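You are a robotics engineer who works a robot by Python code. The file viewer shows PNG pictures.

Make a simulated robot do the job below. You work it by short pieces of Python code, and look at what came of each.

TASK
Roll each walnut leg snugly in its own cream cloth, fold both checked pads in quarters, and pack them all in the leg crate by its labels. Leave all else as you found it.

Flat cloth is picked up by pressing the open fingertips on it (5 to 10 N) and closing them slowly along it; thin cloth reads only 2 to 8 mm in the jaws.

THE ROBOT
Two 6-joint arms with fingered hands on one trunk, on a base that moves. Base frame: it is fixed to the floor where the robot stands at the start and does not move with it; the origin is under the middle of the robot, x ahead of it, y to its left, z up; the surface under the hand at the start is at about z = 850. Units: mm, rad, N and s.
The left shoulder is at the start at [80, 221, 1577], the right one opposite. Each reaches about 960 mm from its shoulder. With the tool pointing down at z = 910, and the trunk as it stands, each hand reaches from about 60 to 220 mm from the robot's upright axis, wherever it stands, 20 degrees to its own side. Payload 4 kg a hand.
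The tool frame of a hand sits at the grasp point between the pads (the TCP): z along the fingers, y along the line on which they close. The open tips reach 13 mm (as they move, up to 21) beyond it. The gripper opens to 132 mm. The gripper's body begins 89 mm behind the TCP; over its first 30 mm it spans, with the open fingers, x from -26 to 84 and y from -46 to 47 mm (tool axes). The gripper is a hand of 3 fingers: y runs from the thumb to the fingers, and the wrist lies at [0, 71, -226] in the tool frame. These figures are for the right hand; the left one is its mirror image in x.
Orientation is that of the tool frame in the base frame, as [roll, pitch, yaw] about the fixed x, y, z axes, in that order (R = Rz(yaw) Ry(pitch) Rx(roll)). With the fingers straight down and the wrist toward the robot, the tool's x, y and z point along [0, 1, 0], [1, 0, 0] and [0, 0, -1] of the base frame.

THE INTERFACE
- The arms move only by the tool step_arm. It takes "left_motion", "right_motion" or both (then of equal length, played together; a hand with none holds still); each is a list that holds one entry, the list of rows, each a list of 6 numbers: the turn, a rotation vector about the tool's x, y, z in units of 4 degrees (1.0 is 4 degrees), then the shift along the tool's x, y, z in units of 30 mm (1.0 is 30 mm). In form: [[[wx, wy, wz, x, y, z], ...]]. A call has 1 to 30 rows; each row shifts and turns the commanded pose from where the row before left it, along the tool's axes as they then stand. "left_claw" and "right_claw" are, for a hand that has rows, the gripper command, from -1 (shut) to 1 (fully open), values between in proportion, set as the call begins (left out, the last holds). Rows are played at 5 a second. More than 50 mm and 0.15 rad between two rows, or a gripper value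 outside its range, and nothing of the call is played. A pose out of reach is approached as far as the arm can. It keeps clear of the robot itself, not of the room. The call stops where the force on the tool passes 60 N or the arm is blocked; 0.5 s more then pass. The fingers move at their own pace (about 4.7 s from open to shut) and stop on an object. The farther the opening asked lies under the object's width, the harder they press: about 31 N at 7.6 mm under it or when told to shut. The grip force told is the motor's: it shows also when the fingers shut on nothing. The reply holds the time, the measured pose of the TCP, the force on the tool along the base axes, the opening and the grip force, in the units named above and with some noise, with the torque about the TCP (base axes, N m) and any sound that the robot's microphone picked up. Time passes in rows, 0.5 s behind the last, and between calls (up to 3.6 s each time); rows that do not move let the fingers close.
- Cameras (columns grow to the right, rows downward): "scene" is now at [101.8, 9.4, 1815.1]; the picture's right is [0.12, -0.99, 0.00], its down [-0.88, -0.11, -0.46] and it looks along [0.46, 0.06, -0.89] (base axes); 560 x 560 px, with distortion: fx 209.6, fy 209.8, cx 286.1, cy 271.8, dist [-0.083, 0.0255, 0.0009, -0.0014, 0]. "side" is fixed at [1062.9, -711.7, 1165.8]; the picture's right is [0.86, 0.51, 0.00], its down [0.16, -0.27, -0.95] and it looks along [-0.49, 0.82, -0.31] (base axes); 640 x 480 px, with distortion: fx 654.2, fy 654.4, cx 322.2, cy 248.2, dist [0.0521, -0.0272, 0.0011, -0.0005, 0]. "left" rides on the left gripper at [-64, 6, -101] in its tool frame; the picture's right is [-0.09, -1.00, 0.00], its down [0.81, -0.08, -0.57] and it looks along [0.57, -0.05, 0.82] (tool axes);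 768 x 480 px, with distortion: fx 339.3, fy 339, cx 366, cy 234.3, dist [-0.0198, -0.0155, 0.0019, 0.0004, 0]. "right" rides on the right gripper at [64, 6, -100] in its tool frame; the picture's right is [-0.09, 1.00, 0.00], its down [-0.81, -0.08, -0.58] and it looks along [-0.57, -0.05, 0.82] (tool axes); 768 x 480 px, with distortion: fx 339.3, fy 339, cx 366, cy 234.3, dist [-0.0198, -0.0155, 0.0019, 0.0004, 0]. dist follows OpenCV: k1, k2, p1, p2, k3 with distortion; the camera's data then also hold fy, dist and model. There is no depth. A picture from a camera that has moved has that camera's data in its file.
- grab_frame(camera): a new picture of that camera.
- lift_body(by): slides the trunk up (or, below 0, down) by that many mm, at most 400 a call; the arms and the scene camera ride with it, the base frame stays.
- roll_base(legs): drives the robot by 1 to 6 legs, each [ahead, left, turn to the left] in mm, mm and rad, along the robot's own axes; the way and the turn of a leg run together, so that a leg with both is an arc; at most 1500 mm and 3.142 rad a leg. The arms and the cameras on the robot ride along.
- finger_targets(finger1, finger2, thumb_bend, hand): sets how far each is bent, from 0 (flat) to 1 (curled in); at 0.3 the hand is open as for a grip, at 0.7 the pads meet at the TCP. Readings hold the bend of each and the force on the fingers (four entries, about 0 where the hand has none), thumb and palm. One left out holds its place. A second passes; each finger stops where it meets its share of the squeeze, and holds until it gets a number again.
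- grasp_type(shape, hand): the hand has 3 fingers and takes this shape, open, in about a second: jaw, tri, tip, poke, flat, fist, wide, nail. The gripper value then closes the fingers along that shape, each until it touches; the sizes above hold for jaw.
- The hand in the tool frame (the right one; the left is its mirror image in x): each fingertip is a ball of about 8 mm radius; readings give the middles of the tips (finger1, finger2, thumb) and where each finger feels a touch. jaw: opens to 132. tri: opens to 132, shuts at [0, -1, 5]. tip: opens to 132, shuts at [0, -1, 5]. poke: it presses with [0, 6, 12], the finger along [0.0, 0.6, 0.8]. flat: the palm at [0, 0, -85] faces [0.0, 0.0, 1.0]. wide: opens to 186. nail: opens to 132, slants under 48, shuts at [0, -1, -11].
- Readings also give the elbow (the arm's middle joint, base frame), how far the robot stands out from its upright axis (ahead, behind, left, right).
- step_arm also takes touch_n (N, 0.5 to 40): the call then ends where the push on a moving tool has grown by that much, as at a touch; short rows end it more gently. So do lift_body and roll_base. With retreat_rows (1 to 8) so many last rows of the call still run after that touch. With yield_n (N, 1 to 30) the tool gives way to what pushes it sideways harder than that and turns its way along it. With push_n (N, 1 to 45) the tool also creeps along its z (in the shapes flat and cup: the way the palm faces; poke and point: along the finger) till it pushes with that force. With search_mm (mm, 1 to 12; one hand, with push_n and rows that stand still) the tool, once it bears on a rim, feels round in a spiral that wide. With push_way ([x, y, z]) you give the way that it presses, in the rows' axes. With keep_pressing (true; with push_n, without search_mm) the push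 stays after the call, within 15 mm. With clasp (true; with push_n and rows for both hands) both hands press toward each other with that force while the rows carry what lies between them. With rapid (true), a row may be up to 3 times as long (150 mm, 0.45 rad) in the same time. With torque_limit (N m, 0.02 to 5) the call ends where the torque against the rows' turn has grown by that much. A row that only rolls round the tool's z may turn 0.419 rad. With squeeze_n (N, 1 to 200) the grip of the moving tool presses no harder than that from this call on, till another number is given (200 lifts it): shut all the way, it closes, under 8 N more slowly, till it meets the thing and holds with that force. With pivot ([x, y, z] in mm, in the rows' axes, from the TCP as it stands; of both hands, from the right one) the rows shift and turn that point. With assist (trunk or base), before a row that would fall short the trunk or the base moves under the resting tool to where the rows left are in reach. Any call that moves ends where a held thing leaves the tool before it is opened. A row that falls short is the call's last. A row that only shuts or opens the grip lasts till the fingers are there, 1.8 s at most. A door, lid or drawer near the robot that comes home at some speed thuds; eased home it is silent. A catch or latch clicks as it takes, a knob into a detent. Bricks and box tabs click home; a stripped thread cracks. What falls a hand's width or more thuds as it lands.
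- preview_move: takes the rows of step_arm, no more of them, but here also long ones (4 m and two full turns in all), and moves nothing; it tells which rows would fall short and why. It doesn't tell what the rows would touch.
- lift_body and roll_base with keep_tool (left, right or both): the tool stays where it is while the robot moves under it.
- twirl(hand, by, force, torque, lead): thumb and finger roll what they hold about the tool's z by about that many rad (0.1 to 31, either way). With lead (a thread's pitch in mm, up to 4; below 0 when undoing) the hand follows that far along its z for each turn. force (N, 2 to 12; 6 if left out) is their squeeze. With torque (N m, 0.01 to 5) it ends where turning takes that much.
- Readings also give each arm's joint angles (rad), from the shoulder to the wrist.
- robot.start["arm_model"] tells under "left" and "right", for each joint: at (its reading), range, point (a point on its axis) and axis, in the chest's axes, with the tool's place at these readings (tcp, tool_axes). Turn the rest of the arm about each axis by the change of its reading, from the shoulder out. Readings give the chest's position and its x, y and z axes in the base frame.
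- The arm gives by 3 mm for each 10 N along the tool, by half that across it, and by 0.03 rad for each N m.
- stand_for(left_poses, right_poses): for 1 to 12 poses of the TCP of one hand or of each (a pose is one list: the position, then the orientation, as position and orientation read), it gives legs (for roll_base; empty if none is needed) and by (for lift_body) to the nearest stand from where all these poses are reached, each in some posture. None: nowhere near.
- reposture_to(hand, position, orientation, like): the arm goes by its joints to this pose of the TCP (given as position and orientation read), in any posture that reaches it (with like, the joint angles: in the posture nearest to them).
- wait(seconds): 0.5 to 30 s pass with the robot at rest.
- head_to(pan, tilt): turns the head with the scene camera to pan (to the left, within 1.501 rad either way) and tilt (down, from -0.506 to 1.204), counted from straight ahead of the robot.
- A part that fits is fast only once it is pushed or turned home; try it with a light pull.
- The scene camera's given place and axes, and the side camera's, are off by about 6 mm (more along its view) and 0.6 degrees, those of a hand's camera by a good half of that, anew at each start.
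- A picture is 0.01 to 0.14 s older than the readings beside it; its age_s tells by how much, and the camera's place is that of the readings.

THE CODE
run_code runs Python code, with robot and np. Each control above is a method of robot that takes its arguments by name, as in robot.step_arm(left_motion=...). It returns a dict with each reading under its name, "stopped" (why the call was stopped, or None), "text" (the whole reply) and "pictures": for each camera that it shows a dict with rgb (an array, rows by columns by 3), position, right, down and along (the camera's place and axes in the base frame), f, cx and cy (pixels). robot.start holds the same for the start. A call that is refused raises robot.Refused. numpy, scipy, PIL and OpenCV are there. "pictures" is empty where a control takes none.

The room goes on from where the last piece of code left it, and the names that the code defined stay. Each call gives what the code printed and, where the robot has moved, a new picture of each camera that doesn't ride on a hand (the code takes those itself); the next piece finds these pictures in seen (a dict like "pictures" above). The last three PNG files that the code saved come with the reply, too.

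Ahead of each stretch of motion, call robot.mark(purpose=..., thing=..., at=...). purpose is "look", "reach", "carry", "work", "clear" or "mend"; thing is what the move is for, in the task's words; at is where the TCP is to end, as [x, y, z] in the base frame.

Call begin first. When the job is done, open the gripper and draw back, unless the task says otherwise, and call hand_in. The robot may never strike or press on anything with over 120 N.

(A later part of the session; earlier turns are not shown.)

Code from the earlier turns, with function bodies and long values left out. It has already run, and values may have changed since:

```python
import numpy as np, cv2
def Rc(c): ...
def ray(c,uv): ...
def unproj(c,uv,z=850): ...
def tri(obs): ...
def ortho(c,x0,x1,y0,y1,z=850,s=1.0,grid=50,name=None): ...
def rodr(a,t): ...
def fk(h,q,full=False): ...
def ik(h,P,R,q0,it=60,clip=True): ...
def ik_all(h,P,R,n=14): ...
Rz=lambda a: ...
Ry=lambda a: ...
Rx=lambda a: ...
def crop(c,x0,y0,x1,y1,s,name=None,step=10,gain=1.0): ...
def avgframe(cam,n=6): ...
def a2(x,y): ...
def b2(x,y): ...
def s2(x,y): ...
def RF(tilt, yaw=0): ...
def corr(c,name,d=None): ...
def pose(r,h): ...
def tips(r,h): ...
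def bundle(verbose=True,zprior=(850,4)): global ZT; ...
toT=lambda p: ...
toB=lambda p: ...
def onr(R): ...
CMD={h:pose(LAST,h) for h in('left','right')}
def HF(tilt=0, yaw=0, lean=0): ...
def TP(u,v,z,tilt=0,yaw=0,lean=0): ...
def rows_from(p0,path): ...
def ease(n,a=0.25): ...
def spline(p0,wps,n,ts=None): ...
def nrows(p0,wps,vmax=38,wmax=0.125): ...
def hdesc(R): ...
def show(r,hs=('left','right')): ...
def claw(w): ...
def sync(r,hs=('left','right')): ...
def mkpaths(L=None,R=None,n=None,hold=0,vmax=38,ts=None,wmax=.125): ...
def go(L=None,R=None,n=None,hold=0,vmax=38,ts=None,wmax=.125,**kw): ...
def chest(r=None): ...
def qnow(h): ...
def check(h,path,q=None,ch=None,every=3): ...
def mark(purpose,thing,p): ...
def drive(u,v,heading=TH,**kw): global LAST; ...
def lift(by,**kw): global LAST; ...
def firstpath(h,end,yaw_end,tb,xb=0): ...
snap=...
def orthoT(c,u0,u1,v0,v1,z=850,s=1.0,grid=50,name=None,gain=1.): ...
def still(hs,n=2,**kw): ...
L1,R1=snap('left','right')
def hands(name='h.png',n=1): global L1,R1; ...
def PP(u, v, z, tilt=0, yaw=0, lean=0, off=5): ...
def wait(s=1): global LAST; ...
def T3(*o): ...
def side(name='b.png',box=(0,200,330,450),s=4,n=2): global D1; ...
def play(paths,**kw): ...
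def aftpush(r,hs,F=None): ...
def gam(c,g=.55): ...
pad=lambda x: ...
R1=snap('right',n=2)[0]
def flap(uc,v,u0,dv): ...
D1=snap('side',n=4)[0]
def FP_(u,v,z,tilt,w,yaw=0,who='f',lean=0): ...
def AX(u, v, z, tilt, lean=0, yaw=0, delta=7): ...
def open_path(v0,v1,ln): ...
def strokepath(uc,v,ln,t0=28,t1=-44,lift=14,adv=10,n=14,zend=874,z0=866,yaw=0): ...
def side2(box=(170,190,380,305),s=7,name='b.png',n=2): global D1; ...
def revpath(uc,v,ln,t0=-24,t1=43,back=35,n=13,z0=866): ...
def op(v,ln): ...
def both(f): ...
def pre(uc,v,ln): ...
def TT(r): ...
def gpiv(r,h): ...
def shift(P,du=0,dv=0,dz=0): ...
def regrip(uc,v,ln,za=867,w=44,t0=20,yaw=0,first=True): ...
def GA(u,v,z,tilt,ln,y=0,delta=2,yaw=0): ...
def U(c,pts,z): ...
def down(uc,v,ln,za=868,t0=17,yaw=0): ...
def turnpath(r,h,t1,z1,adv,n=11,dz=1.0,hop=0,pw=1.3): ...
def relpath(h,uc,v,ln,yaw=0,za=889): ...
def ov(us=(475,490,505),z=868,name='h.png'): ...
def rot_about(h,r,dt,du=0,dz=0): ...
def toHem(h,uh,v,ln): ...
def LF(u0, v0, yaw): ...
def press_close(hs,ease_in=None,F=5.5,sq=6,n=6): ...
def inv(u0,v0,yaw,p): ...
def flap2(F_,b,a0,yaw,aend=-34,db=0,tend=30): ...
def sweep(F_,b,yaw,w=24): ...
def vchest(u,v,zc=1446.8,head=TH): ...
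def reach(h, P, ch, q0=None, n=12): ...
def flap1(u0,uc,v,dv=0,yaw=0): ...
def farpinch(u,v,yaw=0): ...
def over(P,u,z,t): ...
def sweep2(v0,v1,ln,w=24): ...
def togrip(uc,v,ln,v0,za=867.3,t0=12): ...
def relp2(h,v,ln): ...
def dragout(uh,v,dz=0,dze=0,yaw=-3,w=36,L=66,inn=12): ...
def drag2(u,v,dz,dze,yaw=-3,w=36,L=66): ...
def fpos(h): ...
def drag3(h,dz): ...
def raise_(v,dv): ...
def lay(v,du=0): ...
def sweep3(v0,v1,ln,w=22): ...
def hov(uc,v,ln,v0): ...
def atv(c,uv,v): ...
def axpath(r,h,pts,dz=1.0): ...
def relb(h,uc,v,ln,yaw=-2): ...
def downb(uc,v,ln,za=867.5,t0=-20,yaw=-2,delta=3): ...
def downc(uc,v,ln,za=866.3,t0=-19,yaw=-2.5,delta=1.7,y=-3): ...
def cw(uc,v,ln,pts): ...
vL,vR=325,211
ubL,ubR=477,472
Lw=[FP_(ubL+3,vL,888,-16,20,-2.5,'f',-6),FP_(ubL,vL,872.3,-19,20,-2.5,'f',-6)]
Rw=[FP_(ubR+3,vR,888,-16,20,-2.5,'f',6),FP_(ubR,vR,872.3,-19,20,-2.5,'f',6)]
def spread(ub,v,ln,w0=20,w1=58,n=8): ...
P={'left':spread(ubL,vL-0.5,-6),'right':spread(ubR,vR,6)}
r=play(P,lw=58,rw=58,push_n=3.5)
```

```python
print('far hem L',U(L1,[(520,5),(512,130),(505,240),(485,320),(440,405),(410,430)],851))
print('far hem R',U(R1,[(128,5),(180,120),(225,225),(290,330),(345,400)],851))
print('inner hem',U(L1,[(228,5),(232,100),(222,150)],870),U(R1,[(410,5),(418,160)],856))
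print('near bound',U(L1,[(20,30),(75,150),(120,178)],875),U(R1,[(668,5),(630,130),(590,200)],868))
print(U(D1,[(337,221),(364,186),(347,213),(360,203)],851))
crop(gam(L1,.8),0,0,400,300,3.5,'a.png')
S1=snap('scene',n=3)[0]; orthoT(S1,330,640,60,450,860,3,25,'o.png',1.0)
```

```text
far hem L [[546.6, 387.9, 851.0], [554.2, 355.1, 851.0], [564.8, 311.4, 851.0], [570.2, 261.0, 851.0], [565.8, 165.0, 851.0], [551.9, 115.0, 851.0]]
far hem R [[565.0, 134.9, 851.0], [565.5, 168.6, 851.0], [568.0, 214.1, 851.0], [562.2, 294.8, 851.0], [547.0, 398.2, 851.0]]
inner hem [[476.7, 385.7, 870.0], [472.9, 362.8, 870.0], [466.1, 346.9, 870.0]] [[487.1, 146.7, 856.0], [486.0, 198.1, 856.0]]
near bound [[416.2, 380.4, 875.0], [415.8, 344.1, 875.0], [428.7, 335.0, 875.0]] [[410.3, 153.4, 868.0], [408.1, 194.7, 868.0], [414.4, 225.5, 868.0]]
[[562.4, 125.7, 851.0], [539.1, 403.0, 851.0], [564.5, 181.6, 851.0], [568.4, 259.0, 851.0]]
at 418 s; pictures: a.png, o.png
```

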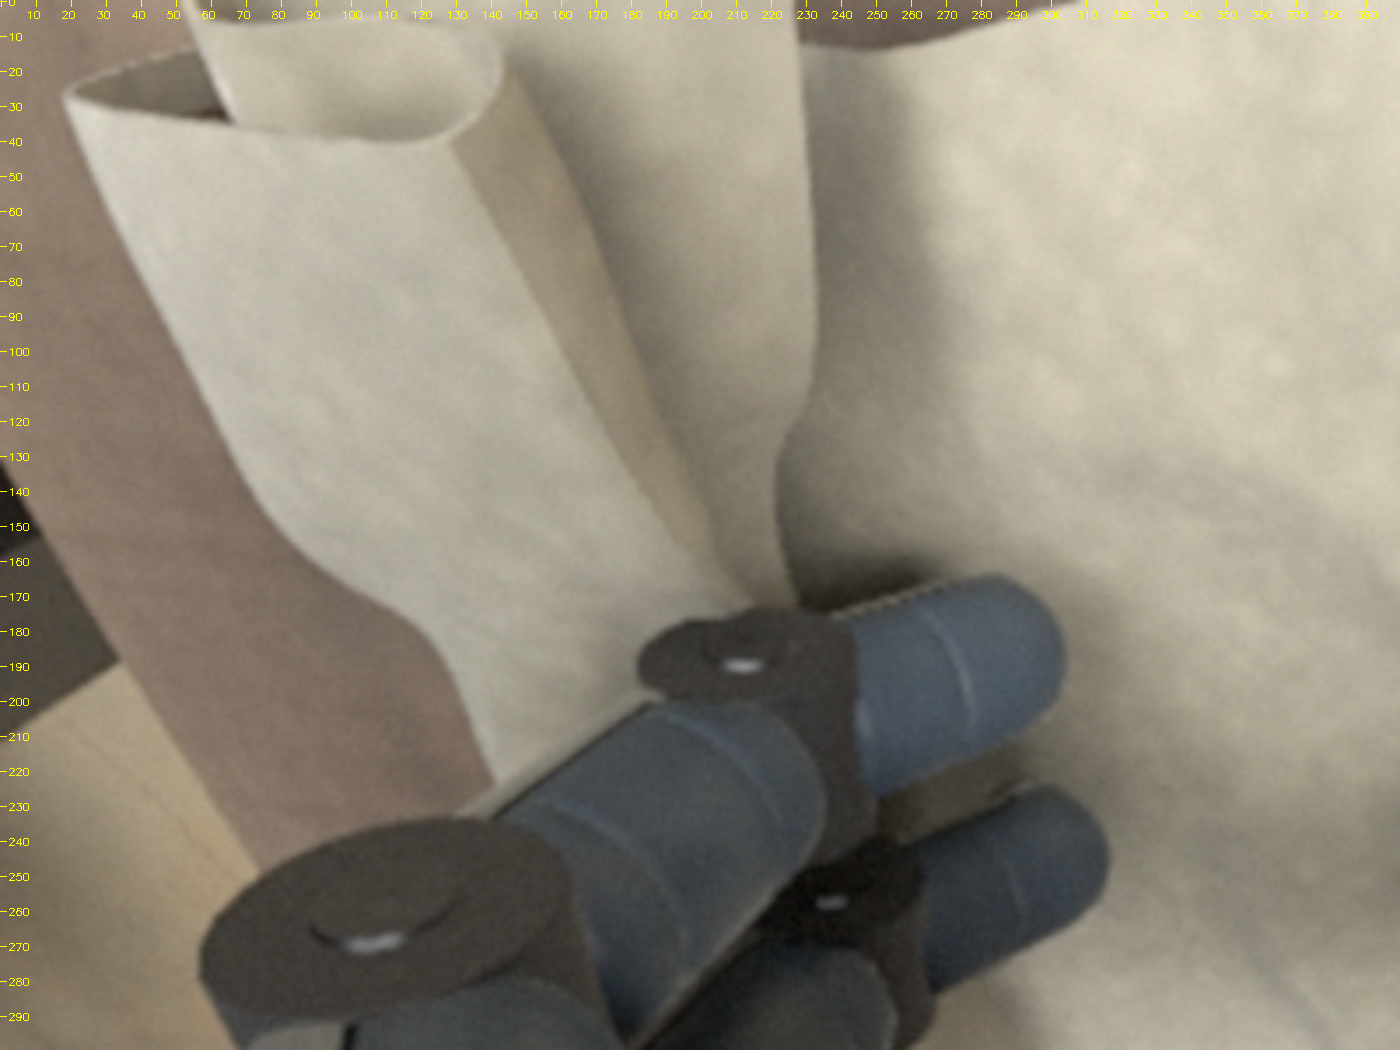

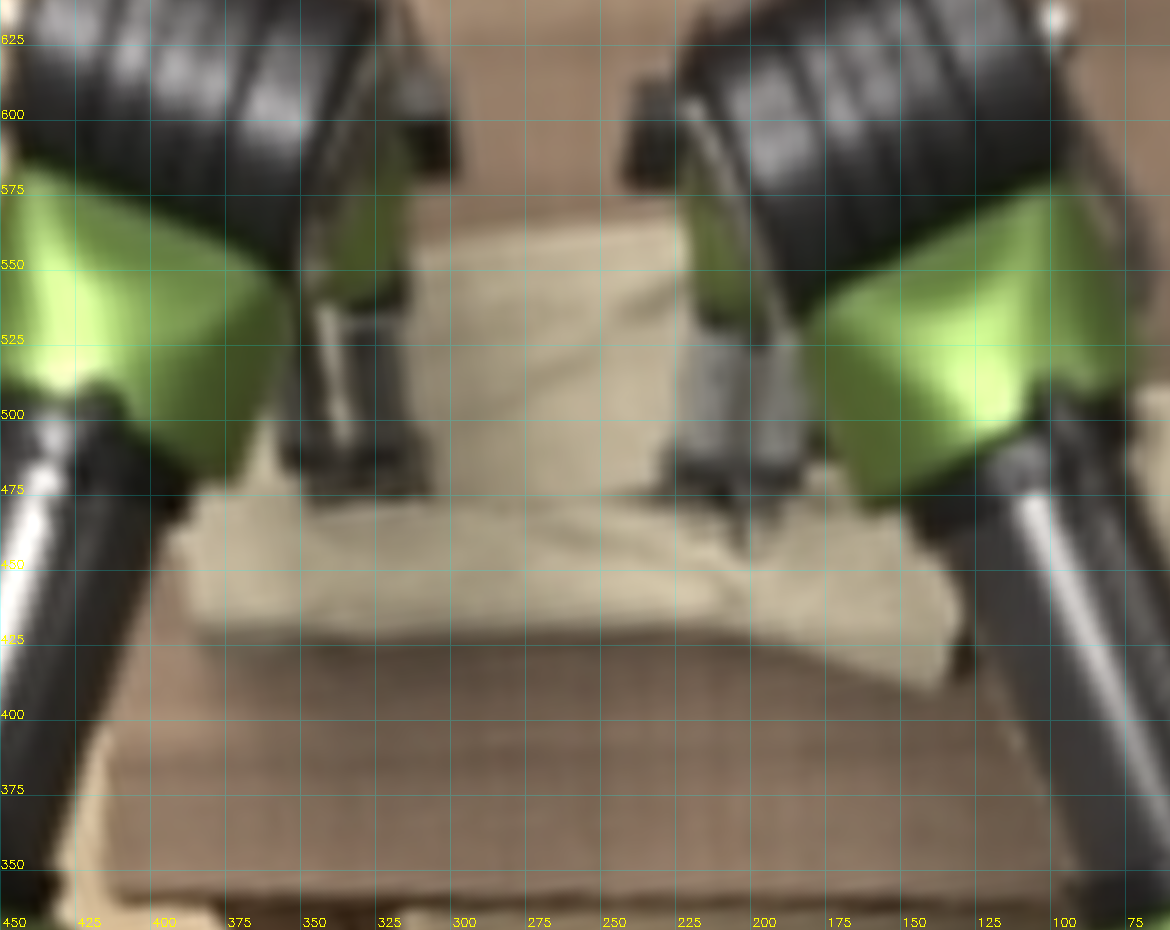

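```python
r=wait(0.7); show(r); TT(r)
hands(n=2); side2((240,150,400,235),9,'b.png',n=3)
crop(gam(L1,.8),0,0,400,300,3.5,'a.png')
```

```text
t 418.5 stopped None
  left [514.  321.7 869.4] tilt,yaw,lean [-9.  -2.5 -5.7] err [0.3 0.2 1.2] F [ 1.1 -0.   4.3] w 41.9 g 0.3 ff [0.0, 0.0, 0.0, 0.0, 1.6, 0.0]
  right [509.  211.4 870.2] tilt,yaw,lean [-8.9 -2.5  5.8] err [ 0.5 -0.2  1.6] F [ 0.9 -0.4  3. ] w 42.4 g 1.0 ff [0.0, 0.0, 0.0, 0.0, 0.6, 0.1]
   ['left_mean force: [1.34, 0.19, 3.97]', 'left_touch: [-, -, [-5.1, -31.2, 13.8]]', 'right_mean force: [0.58, -0.69, 3.41]', 'right_touch: [-, -, [5.0, -33.5, 14.1]]']
t 418.5 stopped None
  left [514.  321.7 869.4] tilt,yaw,lean [-9.  -2.5 -5.7] err [0.3 0.2 1.2] F [ 1.1 -0.   4.3] w 41.9 g 0.3 ff [0.0, 0.0, 0.0, 0.0, 1.6, 0.0]
  right [509.  211.4 870.2] tilt,yaw,lean [-8.9 -2.5  5.8] err [ 0.5 -0.2  1.6] F [ 0.9 -0.4  3. ] w 42.4 g 1.0 ff [0.0, 0.0, 0.0, 0.0, 0.6, 0.1]
   ['left_mean force: [1.34, 0.19, 3.97]', 'left_touch: [-, -, [-5.1, -31.2, 13.8]]', 'right_mean force: [0.58, -0.69, 3.41]', 'right_touch: [-, -, [5.0, -33.5, 14.1]]']
   tips left [[482.5, 334.2, 867.7], [484.8, 311.8, 870.3], [542.5, 319.5, 861.3]] gap 59.4
   tips right [[478.7, 200.0, 868.9], [481.7, 224.7, 870.4], [539.0, 210.9, 861.3]] gap 59.5
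at 418 s; pictures: scene, side, h.png, b.png, a.png
```

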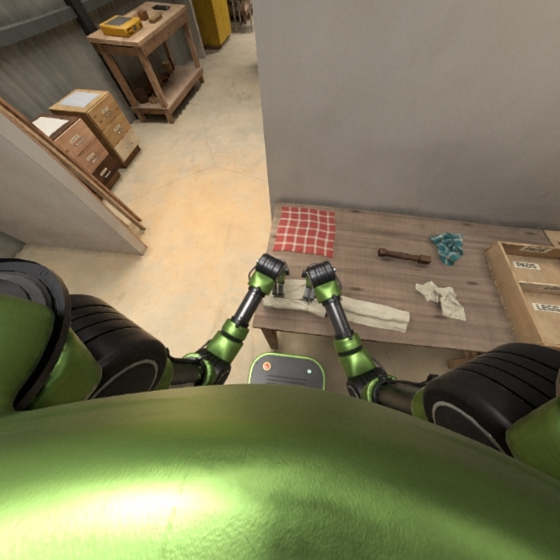

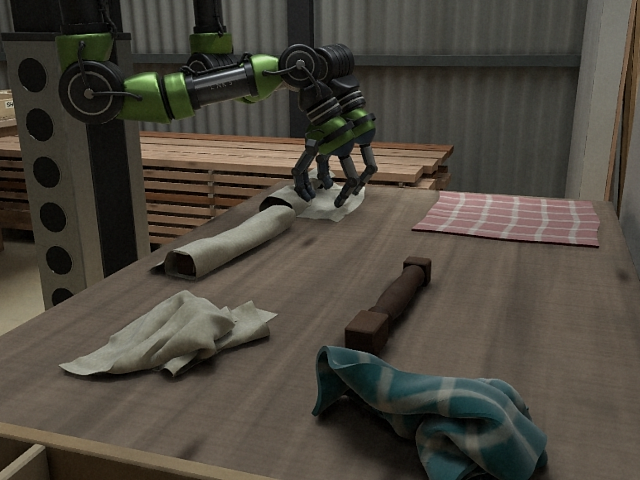

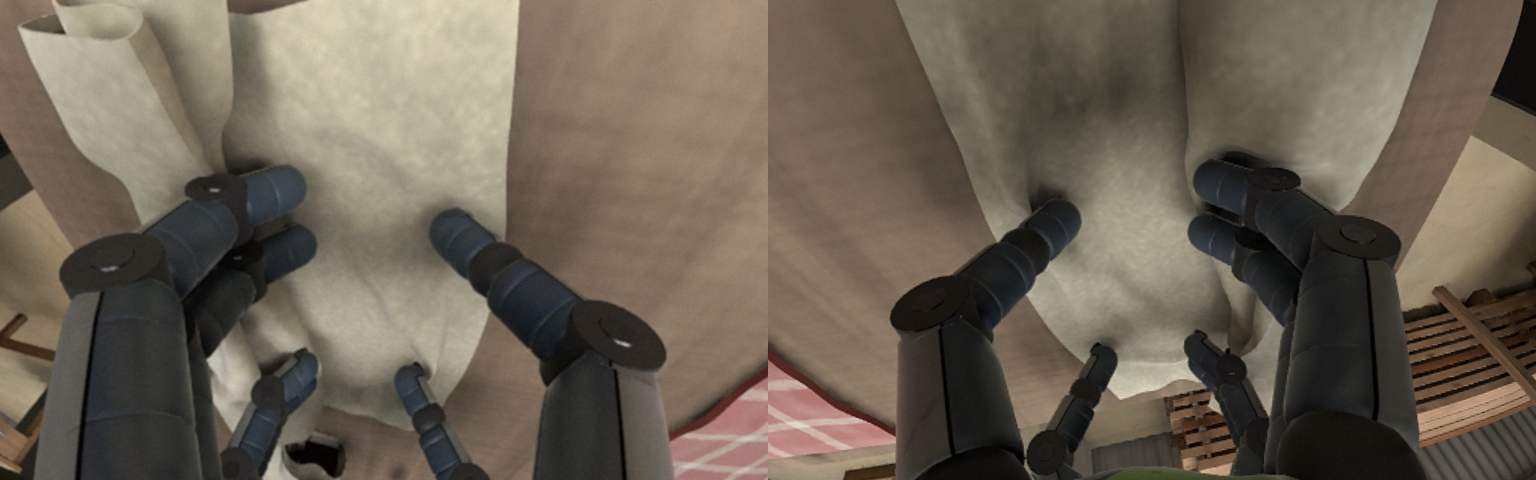

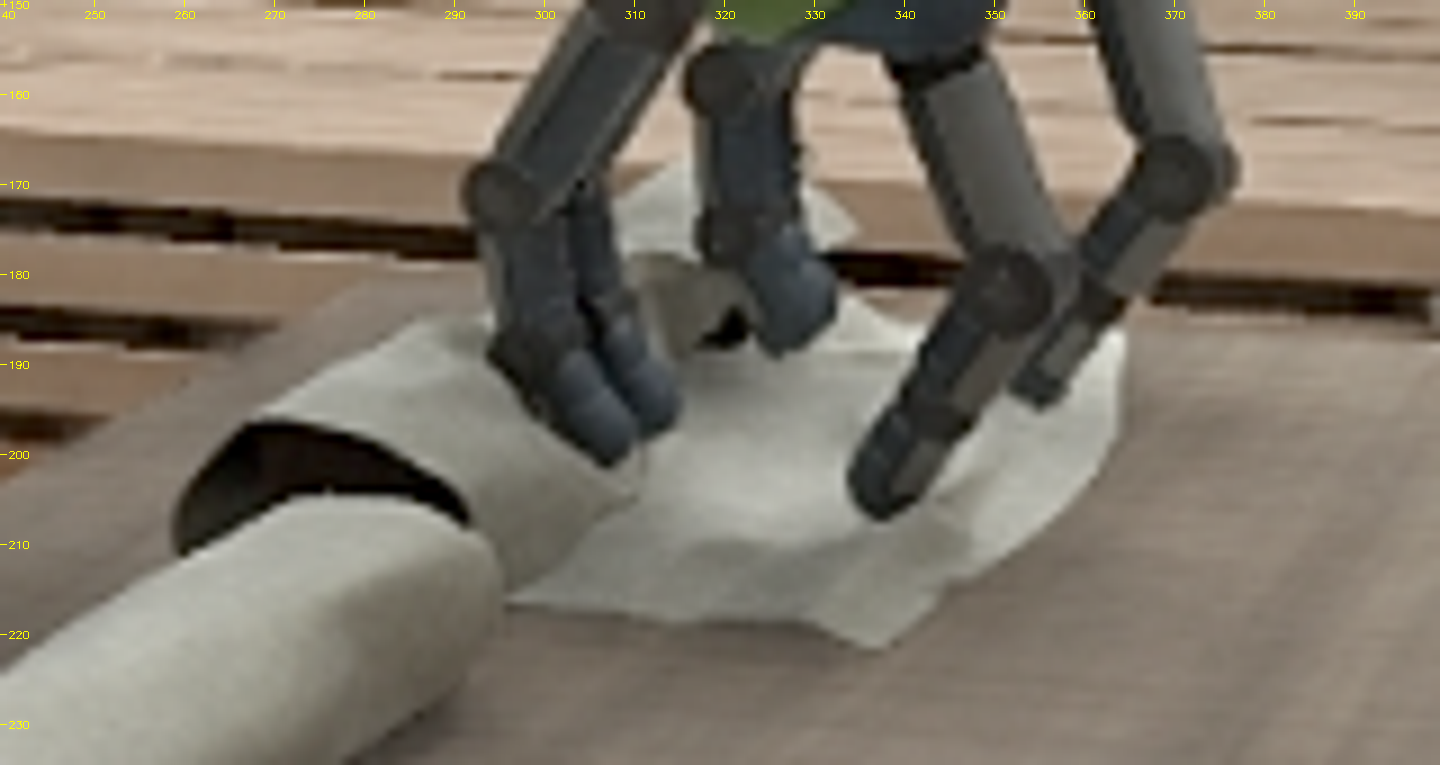

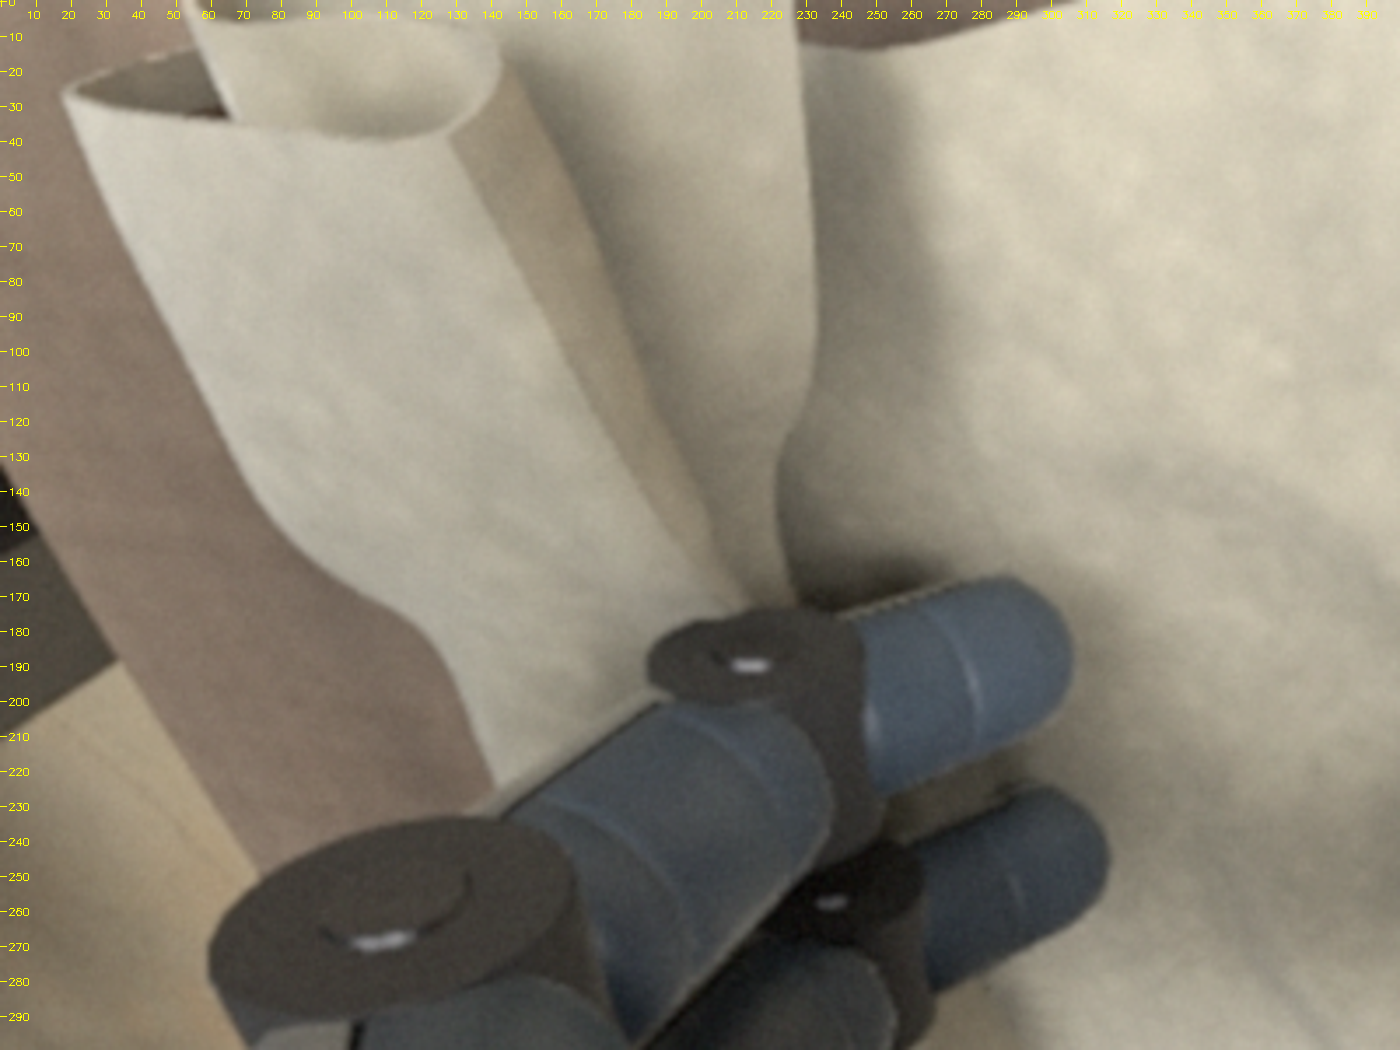

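```python
vL,vR=341,176
PL=farpinch(557.5+1,vL); PR=farpinch(566+0.5,vR)
Lw=[shift(CMD['left'],1,2,8),shift(PL,0,-2,10),PL]; Rw=[shift(CMD['right'],2,-4,9),shift(PR,0,3,11),PR]
mark('reach','cream cloth',PR)
r=go(L=Lw,R=Rw,n=9,hold=1,lw=35.5,rw=35.5); show(r); TT(r)
hands(n=2); side2((240,150,400,235),9,'b.png',n=3)
```

```text
t 419.5 stopped stopped in row 3 (left hand): the held thing left the tool; the commanded pose is now the measured one
  left [515.9 326.3 875.9] tilt,yaw,lean [-7.3 -2.1 -5. ] err [ -9.3 -14.7  10.6] F [ 0.2 -0.6 -0.4] w 35.1 g 0.0 ff [0.0, 0.0, 0.1, 0.0, 0.1, 0.0]
  right [514.  203.3 877.8] tilt,yaw,lean [-7.6 -2.2  5.2] err [-19.2  27.3  12.5] F [-0.6 -0.3  0.2] w 36.4 g 0.0 ff [0.1, 0.1, 0.1, 0.0, 0.1, 0.0]
   ["left joints allow a turn about the tool's z of: [0.175, -1.396]", "right joints allow a turn about the tool's z of: [1.222, -0.175]"]
t 419.5 stopped stopped in row 3 (left hand): the held thing left the tool; the commanded pose is now the measured one
  left [515.9 326.3 875.9] tilt,yaw,lean [-7.3 -2.1 -5. ] err [0. 0. 0.] F [ 0.2 -0.6 -0.4] w 35.1 g 0.0 ff [0.0, 0.0, 0.1, 0.0, 0.1, 0.0]
  right [514.  203.3 877.8] tilt,yaw,lean [-7.6 -2.2  5.2] err [0. 0. 0.] F [-0.6 -0.3  0.2] w 36.4 g 0.0 ff [0.1, 0.1, 0.1, 0.0, 0.1, 0.0]
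   ["left joints allow a turn about the tool's z of: [0.175, -1.396]", "right joints allow a turn about the tool's z of: [1.222, -0.175]"]
   tips left [[489.7, 338.3, 873.6], [489.8, 315.0, 874.9], [540.6, 324.7, 868.8]] gap 51.1
   tips right [[488.6, 192.5, 875.1], [488.7, 216.7, 877.6], [540.0, 203.4, 870.9]] gap 51.6
at 419 s; pictures: scene, side, h.png, b.png
```

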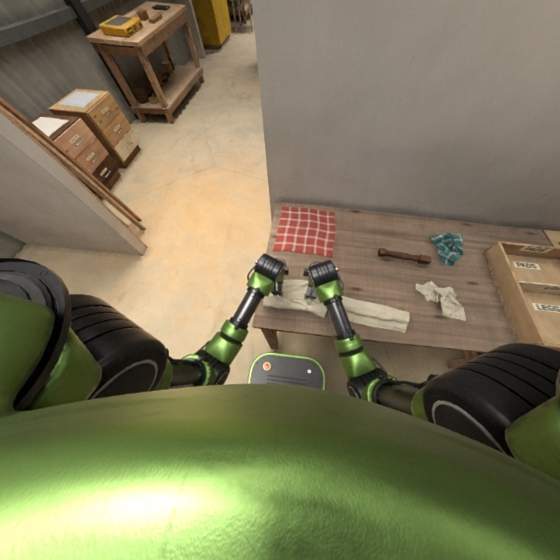

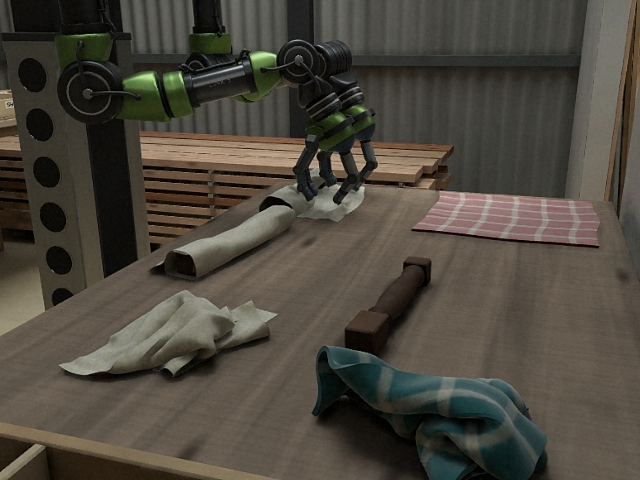

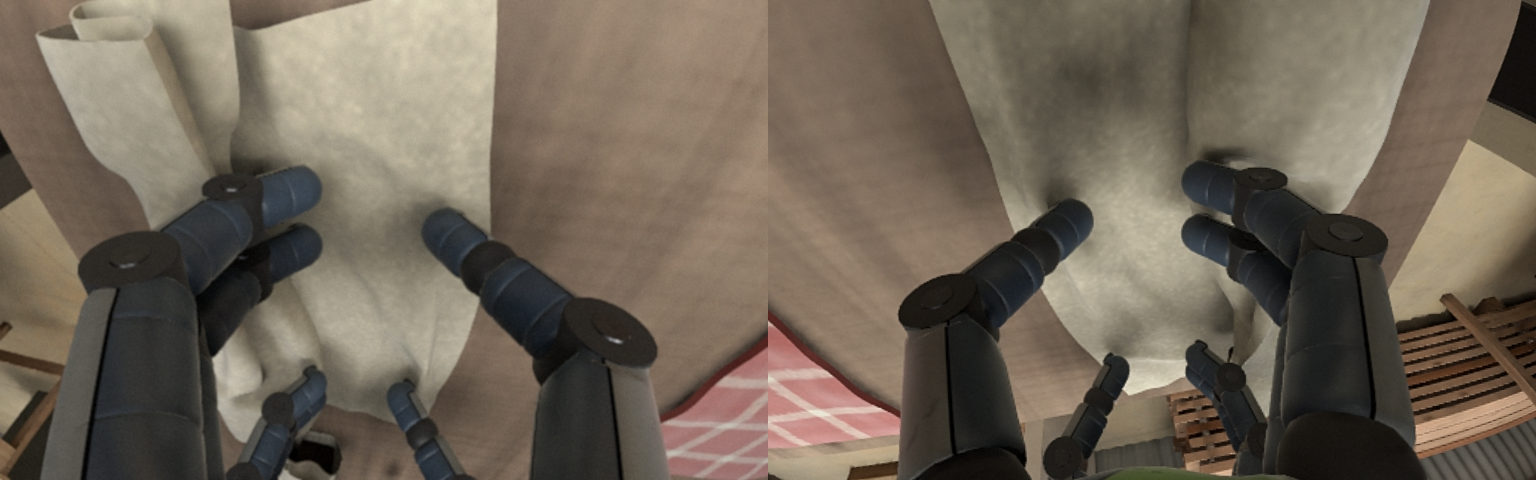

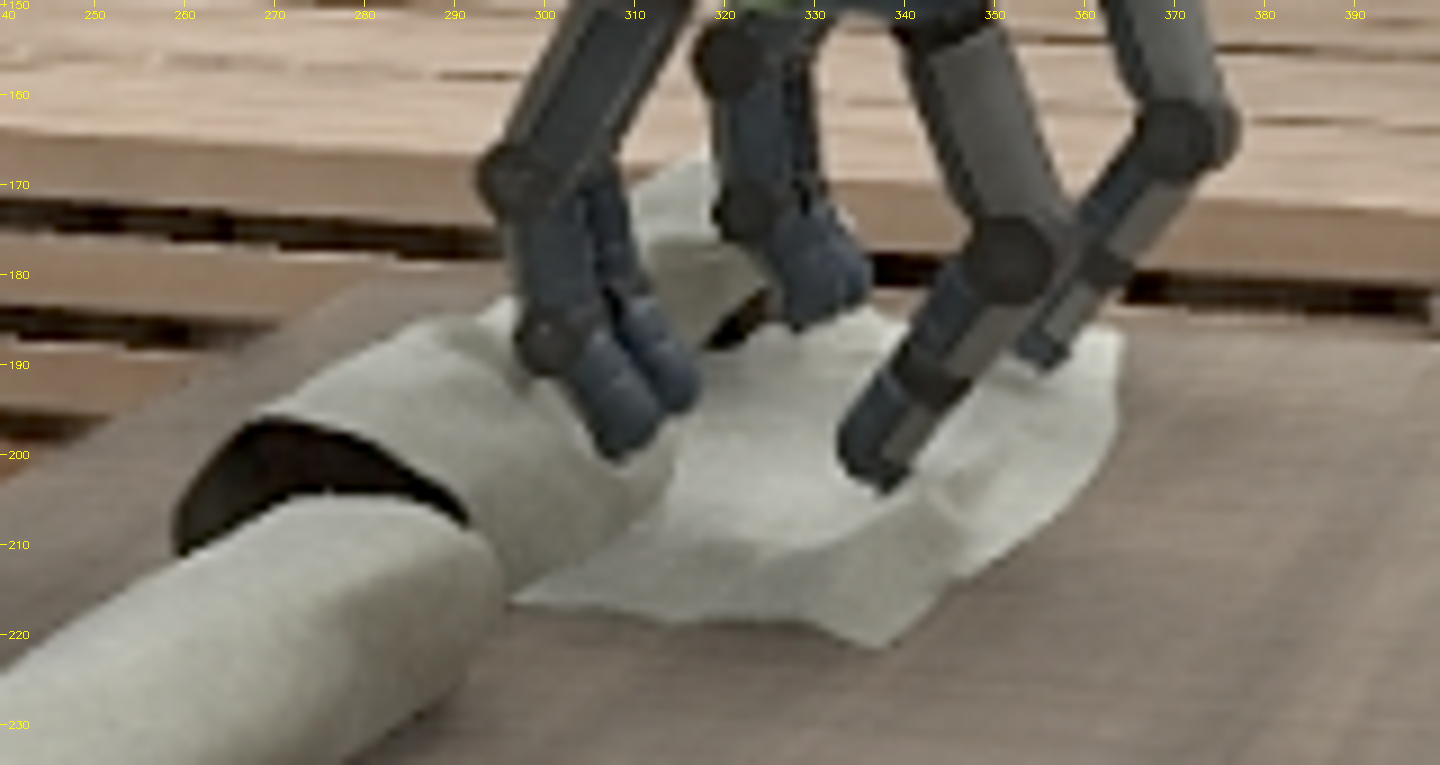

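```python
Lw=[shift(PL,0,-2,10),PL]; Rw=[shift(PR,0,3,11),PR]
r=go(L=Lw,R=Rw,n=7,hold=1); show(r); TT(r)
hands(n=2); side2((240,150,400,235),9,'b.png',n=3)
```

```text
t 421.5 stopped None
  left [525.5 341.1 865.4] tilt,yaw,lean [ 0.1 -0.1 -0. ] err [0.3 0.1 0.1] F [ 0.5 -0.6  0.4] w 35.4 g 0.1 ff [0.1, 0.0, 0.0, 0.0, 0.0, 0.1]
  right [533.3 175.8 865.7] tilt,yaw,lean [-0.   0.   0.1] err [ 0.1 -0.2  0.4] F [ 1.1 -0.7  0.8] w 34.8 g 0.1 ff [0.1, 0.0, 0.0, 0.1, 0.1, 0.0]
   ["left joints allow a turn about the tool's z of: [0.175, -1.571]", "right joints allow a turn about the tool's z of: [1.571, -0.175]"]
t 421.5 stopped None
  left [525.5 341.1 865.4] tilt,yaw,lean [ 0.1 -0.1 -0. ] err [0.3 0.1 0.1] F [ 0.5 -0.6  0.4] w 35.4 g 0.1 ff [0.1, 0.0, 0.0, 0.0, 0.0, 0.1]
  right [533.3 175.8 865.7] tilt,yaw,lean [-0.   0.   0.1] err [ 0.1 -0.2  0.4] F [ 1.1 -0.7  0.8] w 34.8 g 0.1 ff [0.1, 0.0, 0.0, 0.1, 0.1, 0.0]
   ["left joints allow a turn about the tool's z of: [0.175, -1.571]", "right joints allow a turn about the tool's z of: [1.571, -0.175]"]
   tips left [[499.2, 352.4, 860.7], [499.4, 328.8, 860.8], [550.9, 341.1, 861.5]] gap 51.5
   tips right [[508.8, 163.9, 860.8], [507.0, 188.0, 860.5], [560.2, 175.9, 861.3]] gap 52.3
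at 422 s; pictures: scene, side, h.png, b.png
```

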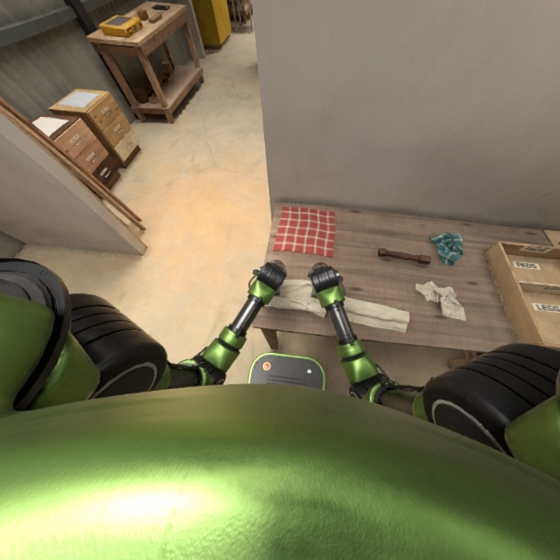

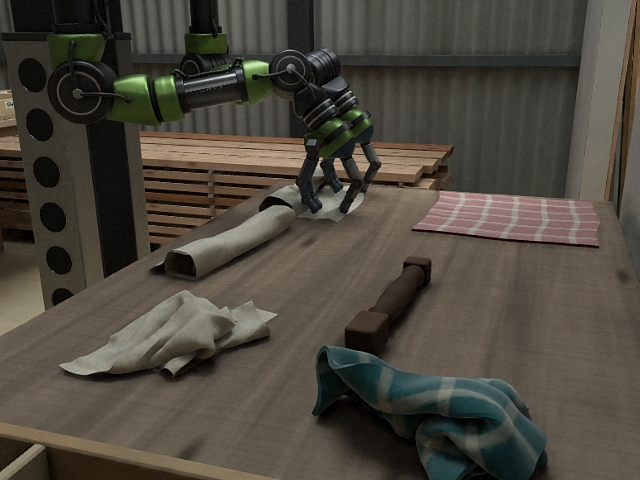

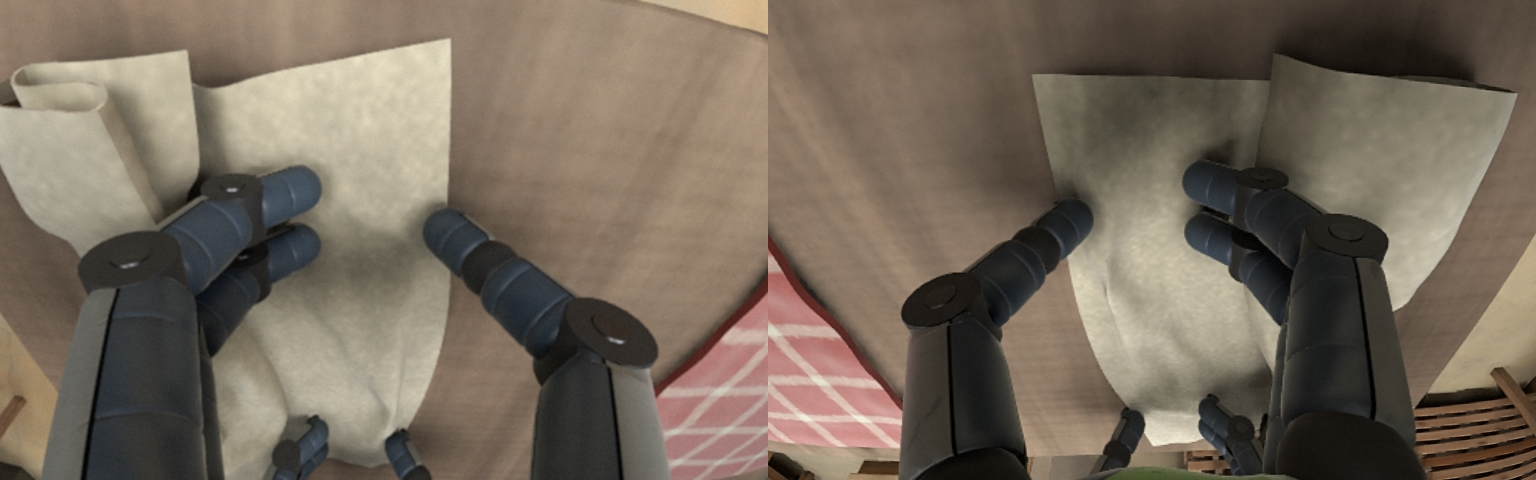

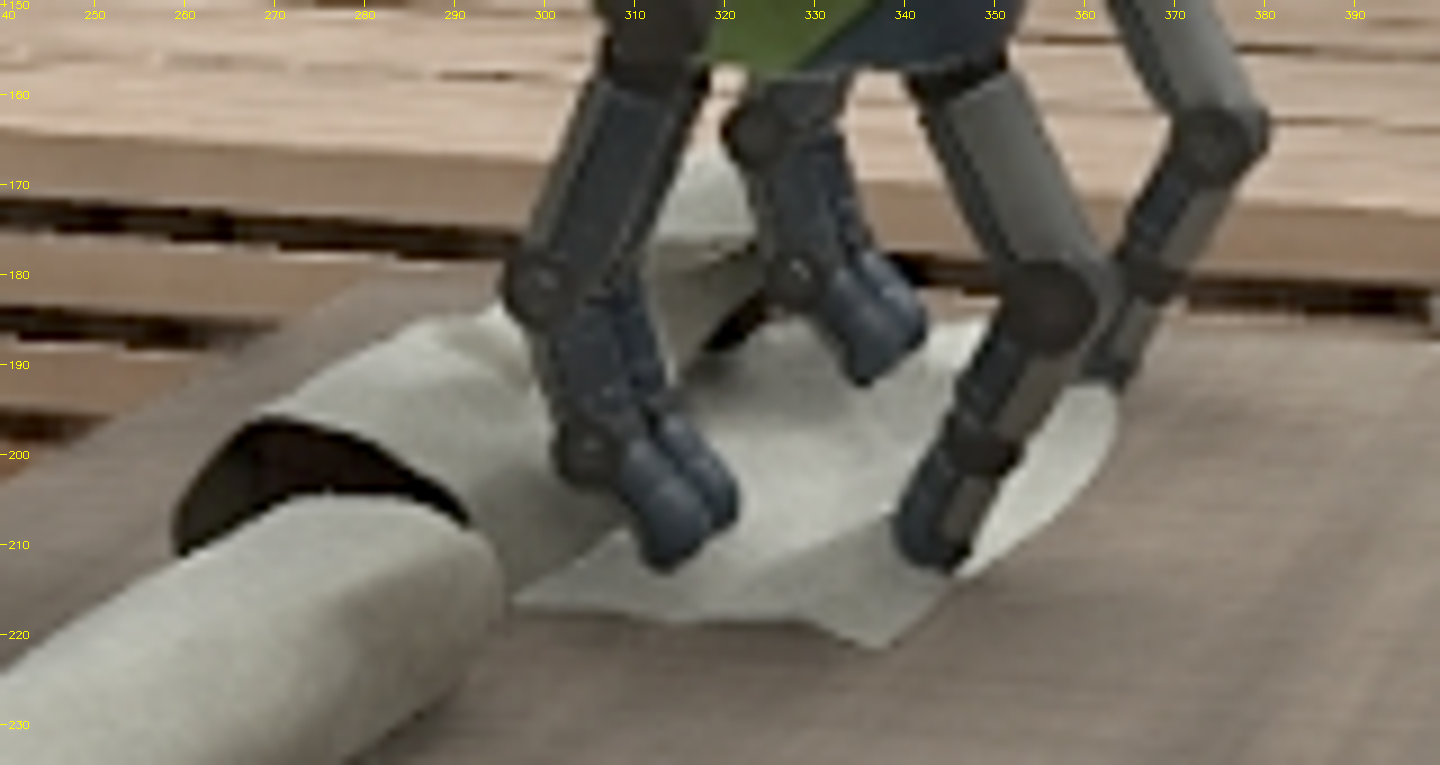

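```python
hl=U(L1,[(449,150),(448,200),(448,280)],851); hr=U(R1,[(280,150),(290,200),(303,265)],851); print(hl,hr)
ul=np.interp(341,[p[1] for p in hl[::-1]],[p[0] for p in hl[::-1]]); ur=np.interp(176,[p[1] for p in hr],[p[0] for p in hr])
dl,dr=ul-550.9,ur-560.2; print(dl,dr)
mark('work','cream cloth',CMD['right'])
if min(dl,dr)<4:
    r=go(L=shift(CMD['left'],min(0,dl-5.5)),R=shift(CMD['right'],min(0,dr-5.5)),n=2)
r=press_close(('left','right'),{'left':(0,-4),'right':(0,4)}); show(r)
hands(n=2); side2((240,150,400,235),9,'b.png',n=3)
```

```text
[[549.9, 367.1, 851.0], [554.0, 348.0, 851.0], [563.4, 308.7, 851.0]] [[565.3, 151.1, 851.0], [566.3, 172.8, 851.0], [568.0, 208.1, 851.0]]
4.774300254452896 6.254107648725153
t 422.4 stopped None
  left [525.5 341.  864.9] tilt,yaw,lean [ 0.2 -0.1 -0. ] err [ 0.3  0.  -0.4] F [ 0.1 -0.   6. ] w 35.9 g 0.1 ff [0.0, 0.0, 0.0, 0.1, 0.1, 0.1]
  right [533.2 175.9 865. ] tilt,yaw,lean [0.1 0.  0.2] err [ 0.  -0.1 -0.3] F [ 1.2 -1.1  6.4] w 35.1 g 0.1 ff [0.0, 0.0, 0.0, 0.0, 0.0, 0.0]
   ['left_mean force: [0.36, -0.3, 4.22]', 'right_mean force: [1.44, -0.35, 3.54]', "left joints allow a turn about the tool's z of: [0.175, -1.571]", "right joints allow a turn about the tool's z of: [1.571, -0.175]"]
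t 425.8 stopped None
  left [525.8 337.3 865.6] tilt,yaw,lean [ 0.2 -0.1 -0. ] err [0.3 0.2 2.3] F [-0.6  1.2  6.1] w 0.0 g 6.0 ff [0.0, 0.0, 0.1, 0.1, 0.1, 0.0]
  right [533.1 179.6 865.7] tilt,yaw,lean [0.1 0.  0.1] err [-0.1 -0.3  2.3] F [ 0.6 -2.   4.8] w 0.0 g 6.1 ff [0.0, 0.0, 0.0, 0.1, 0.1, 0.0]
   ["left joints allow a turn about the tool's z of: [0.175, -1.571]", "right joints allow a turn about the tool's z of: [1.571, -0.175]"]
   tips left [[520.5, 349.4, 859.1], [521.0, 325.6, 859.8], [532.6, 337.6, 861.4]] gap 11.8
   tips right [[529.1, 168.1, 859.8], [530.4, 191.6, 860.0], [541.1, 179.5, 860.6]] gap 11.3
t 425.8 stopped None
  left [525.8 337.3 865.6] tilt,yaw,lean [ 0.2 -0.1 -0. ] err [-0.   0.   1.6] F [-0.6  1.2  6.1] w 0.0 g 6.0 ff [0.0, 0.0, 0.1, 0.1, 0.1, 0.0]
  right [533.1 179.6 865.7] tilt,yaw,lean [0.1 0.  0.1] err [-0.  -0.   1.6] F [ 0.6 -2.   4.8] w 0.0 g 6.1 ff [0.0, 0.0, 0.0, 0.1, 0.1, 0.0]
   ["left joints allow a turn about the tool's z of: [0.175, -1.571]", "right joints allow a turn about the tool's z of: [1.571, -0.175]"]
at 426 s; pictures: scene, side, h.png, b.png
```

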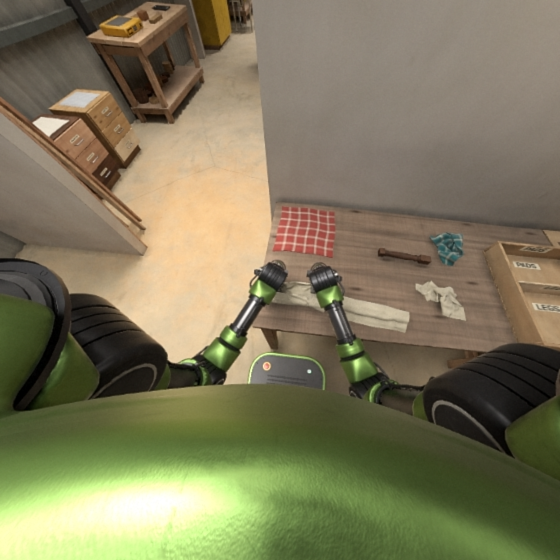

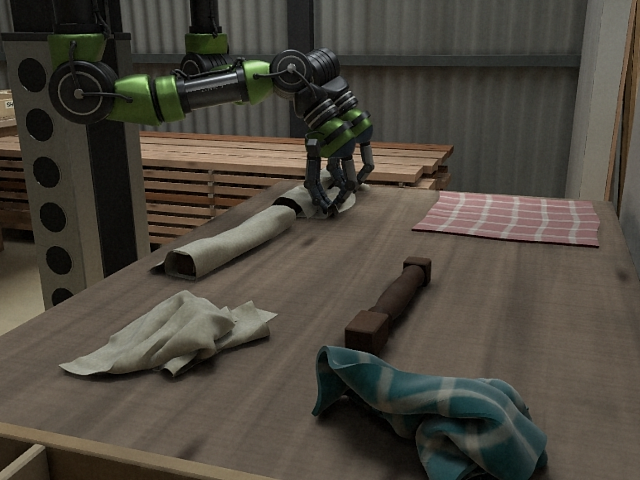

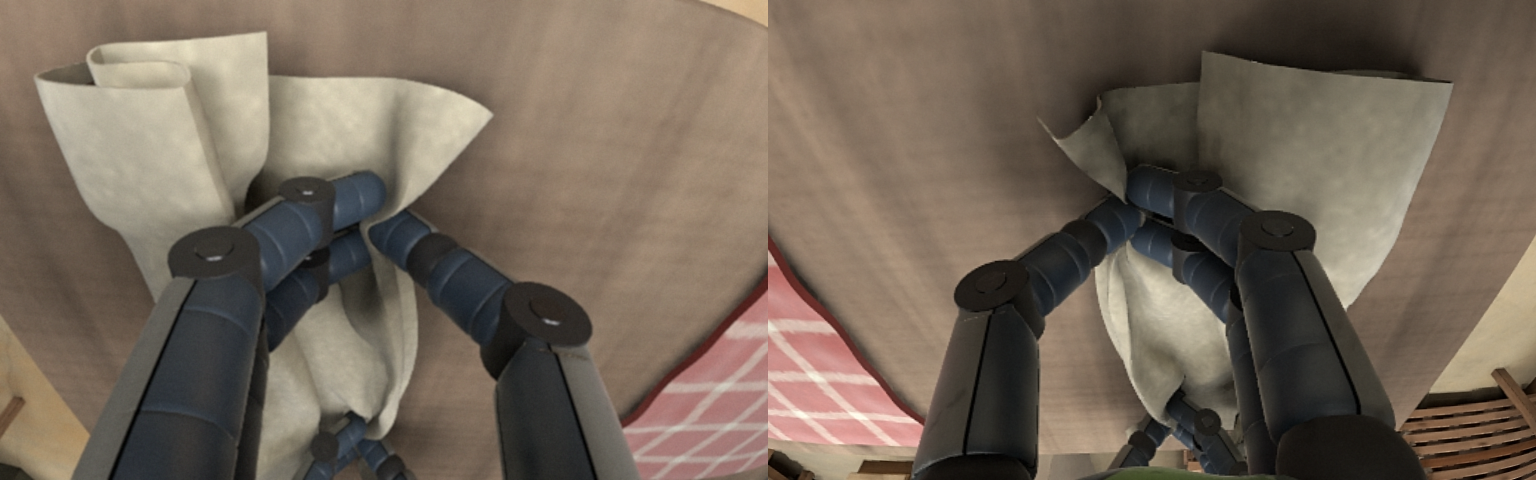

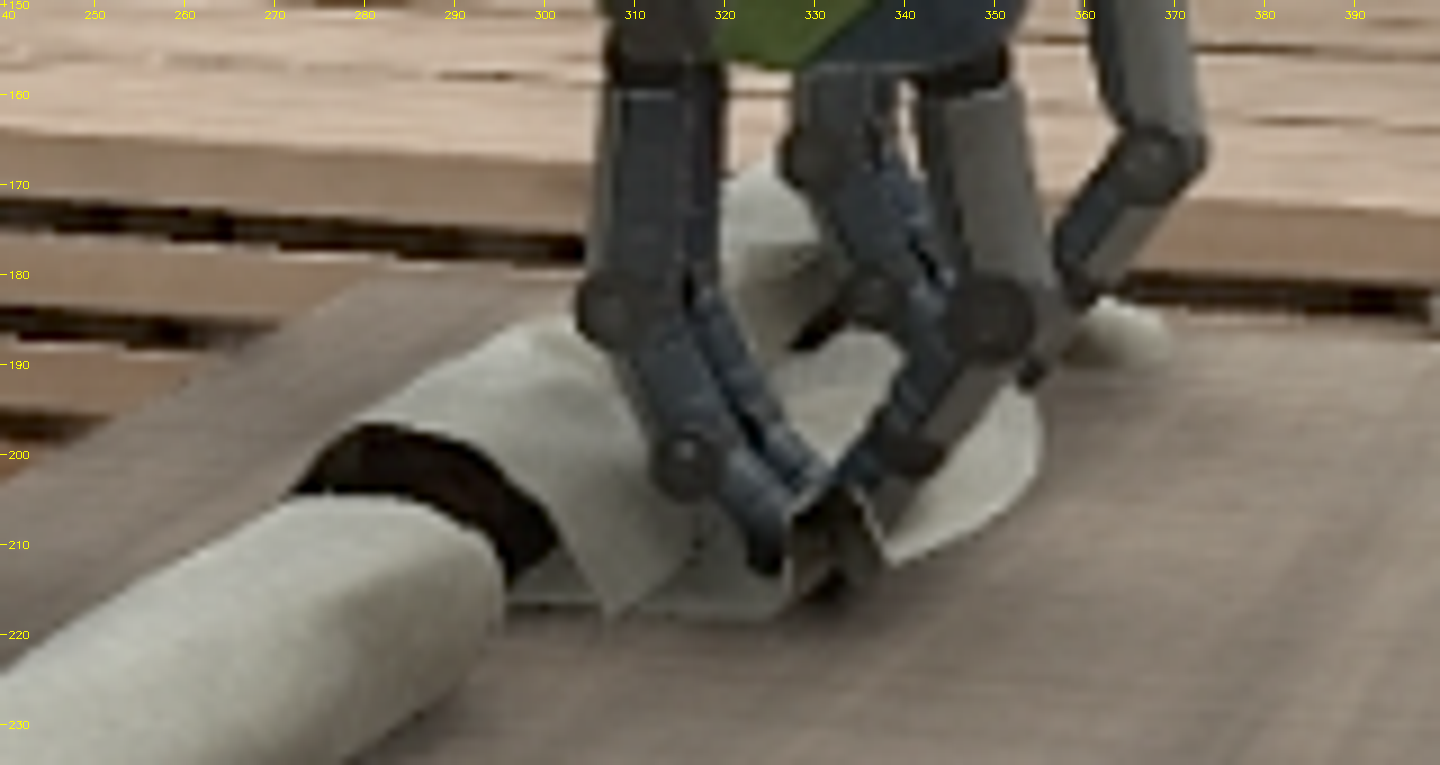

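```python
vL,vR=337,179.8
Lw=[PP(521,vL,872,1),PP(506,vL,890,3),PP(492,vL-0.5,903,5),PP(487,vL-1,913,6)]
Rw=[PP(529,vR,873,1),PP(511,vR,894,3),PP(494,vR+0.5,909,5),PP(487,vR+1,916,6)]
mark('work','cream cloth',Rw[-1])
r=go(L=Lw,R=Rw,n=12,hold=1); show(r); TT(r)
hands(n=2); side2((240,150,400,235),9,'b.png',n=3)
```

```text
t 428.6 stopped None
  left [485.7 335.6 916.8] tilt,yaw,lean [ 5.9 -0.1  0. ] err [-0.7 -0.4 -1.2] F [-0.4 -0.4 -1.3] w 0.0 g 6.0 ff [0.0, 0.1, 0.1, 0.0, 0.1, 0.0]
  right [486.6 181.2 920.4] tilt,yaw,lean [5.7 0.  0.2] err [ 0.1  0.4 -0.6] F [ 0.9 -1.2  1.3] w 0.0 g 6.0 ff [0.0, 0.0, 0.0, 0.0, 0.0, 0.0]
   ["left joints allow a turn about the tool's z of: [0.175, -1.222]", "right joints allow a turn about the tool's z of: [1.222, -0.349]"]
t 428.6 stopped None
  left [485.7 335.6 916.8] tilt,yaw,lean [ 5.9 -0.1  0. ] err [-0.7 -0.4 -1.2] F [-0.4 -0.4 -1.3] w 0.0 g 6.0 ff [0.0, 0.1, 0.1, 0.0, 0.1, 0.0]
  right [486.6 181.2 920.4] tilt,yaw,lean [5.7 0.  0.2] err [ 0.1  0.4 -0.6] F [ 0.9 -1.2  1.3] w 0.0 g 6.0 ff [0.0, 0.0, 0.0, 0.0, 0.0, 0.0]
   ["left joints allow a turn about the tool's z of: [0.175, -1.222]", "right joints allow a turn about the tool's z of: [1.222, -0.349]"]
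   tips left [[481.2, 347.7, 909.8], [481.5, 323.9, 910.5], [492.9, 335.9, 913.3]] gap 11.8
   tips right [[483.2, 169.6, 914.1], [484.5, 193.1, 914.5], [495.1, 181.0, 916.1]] gap 11.3
at 429 s; pictures: scene, side, h.png, b.png
```

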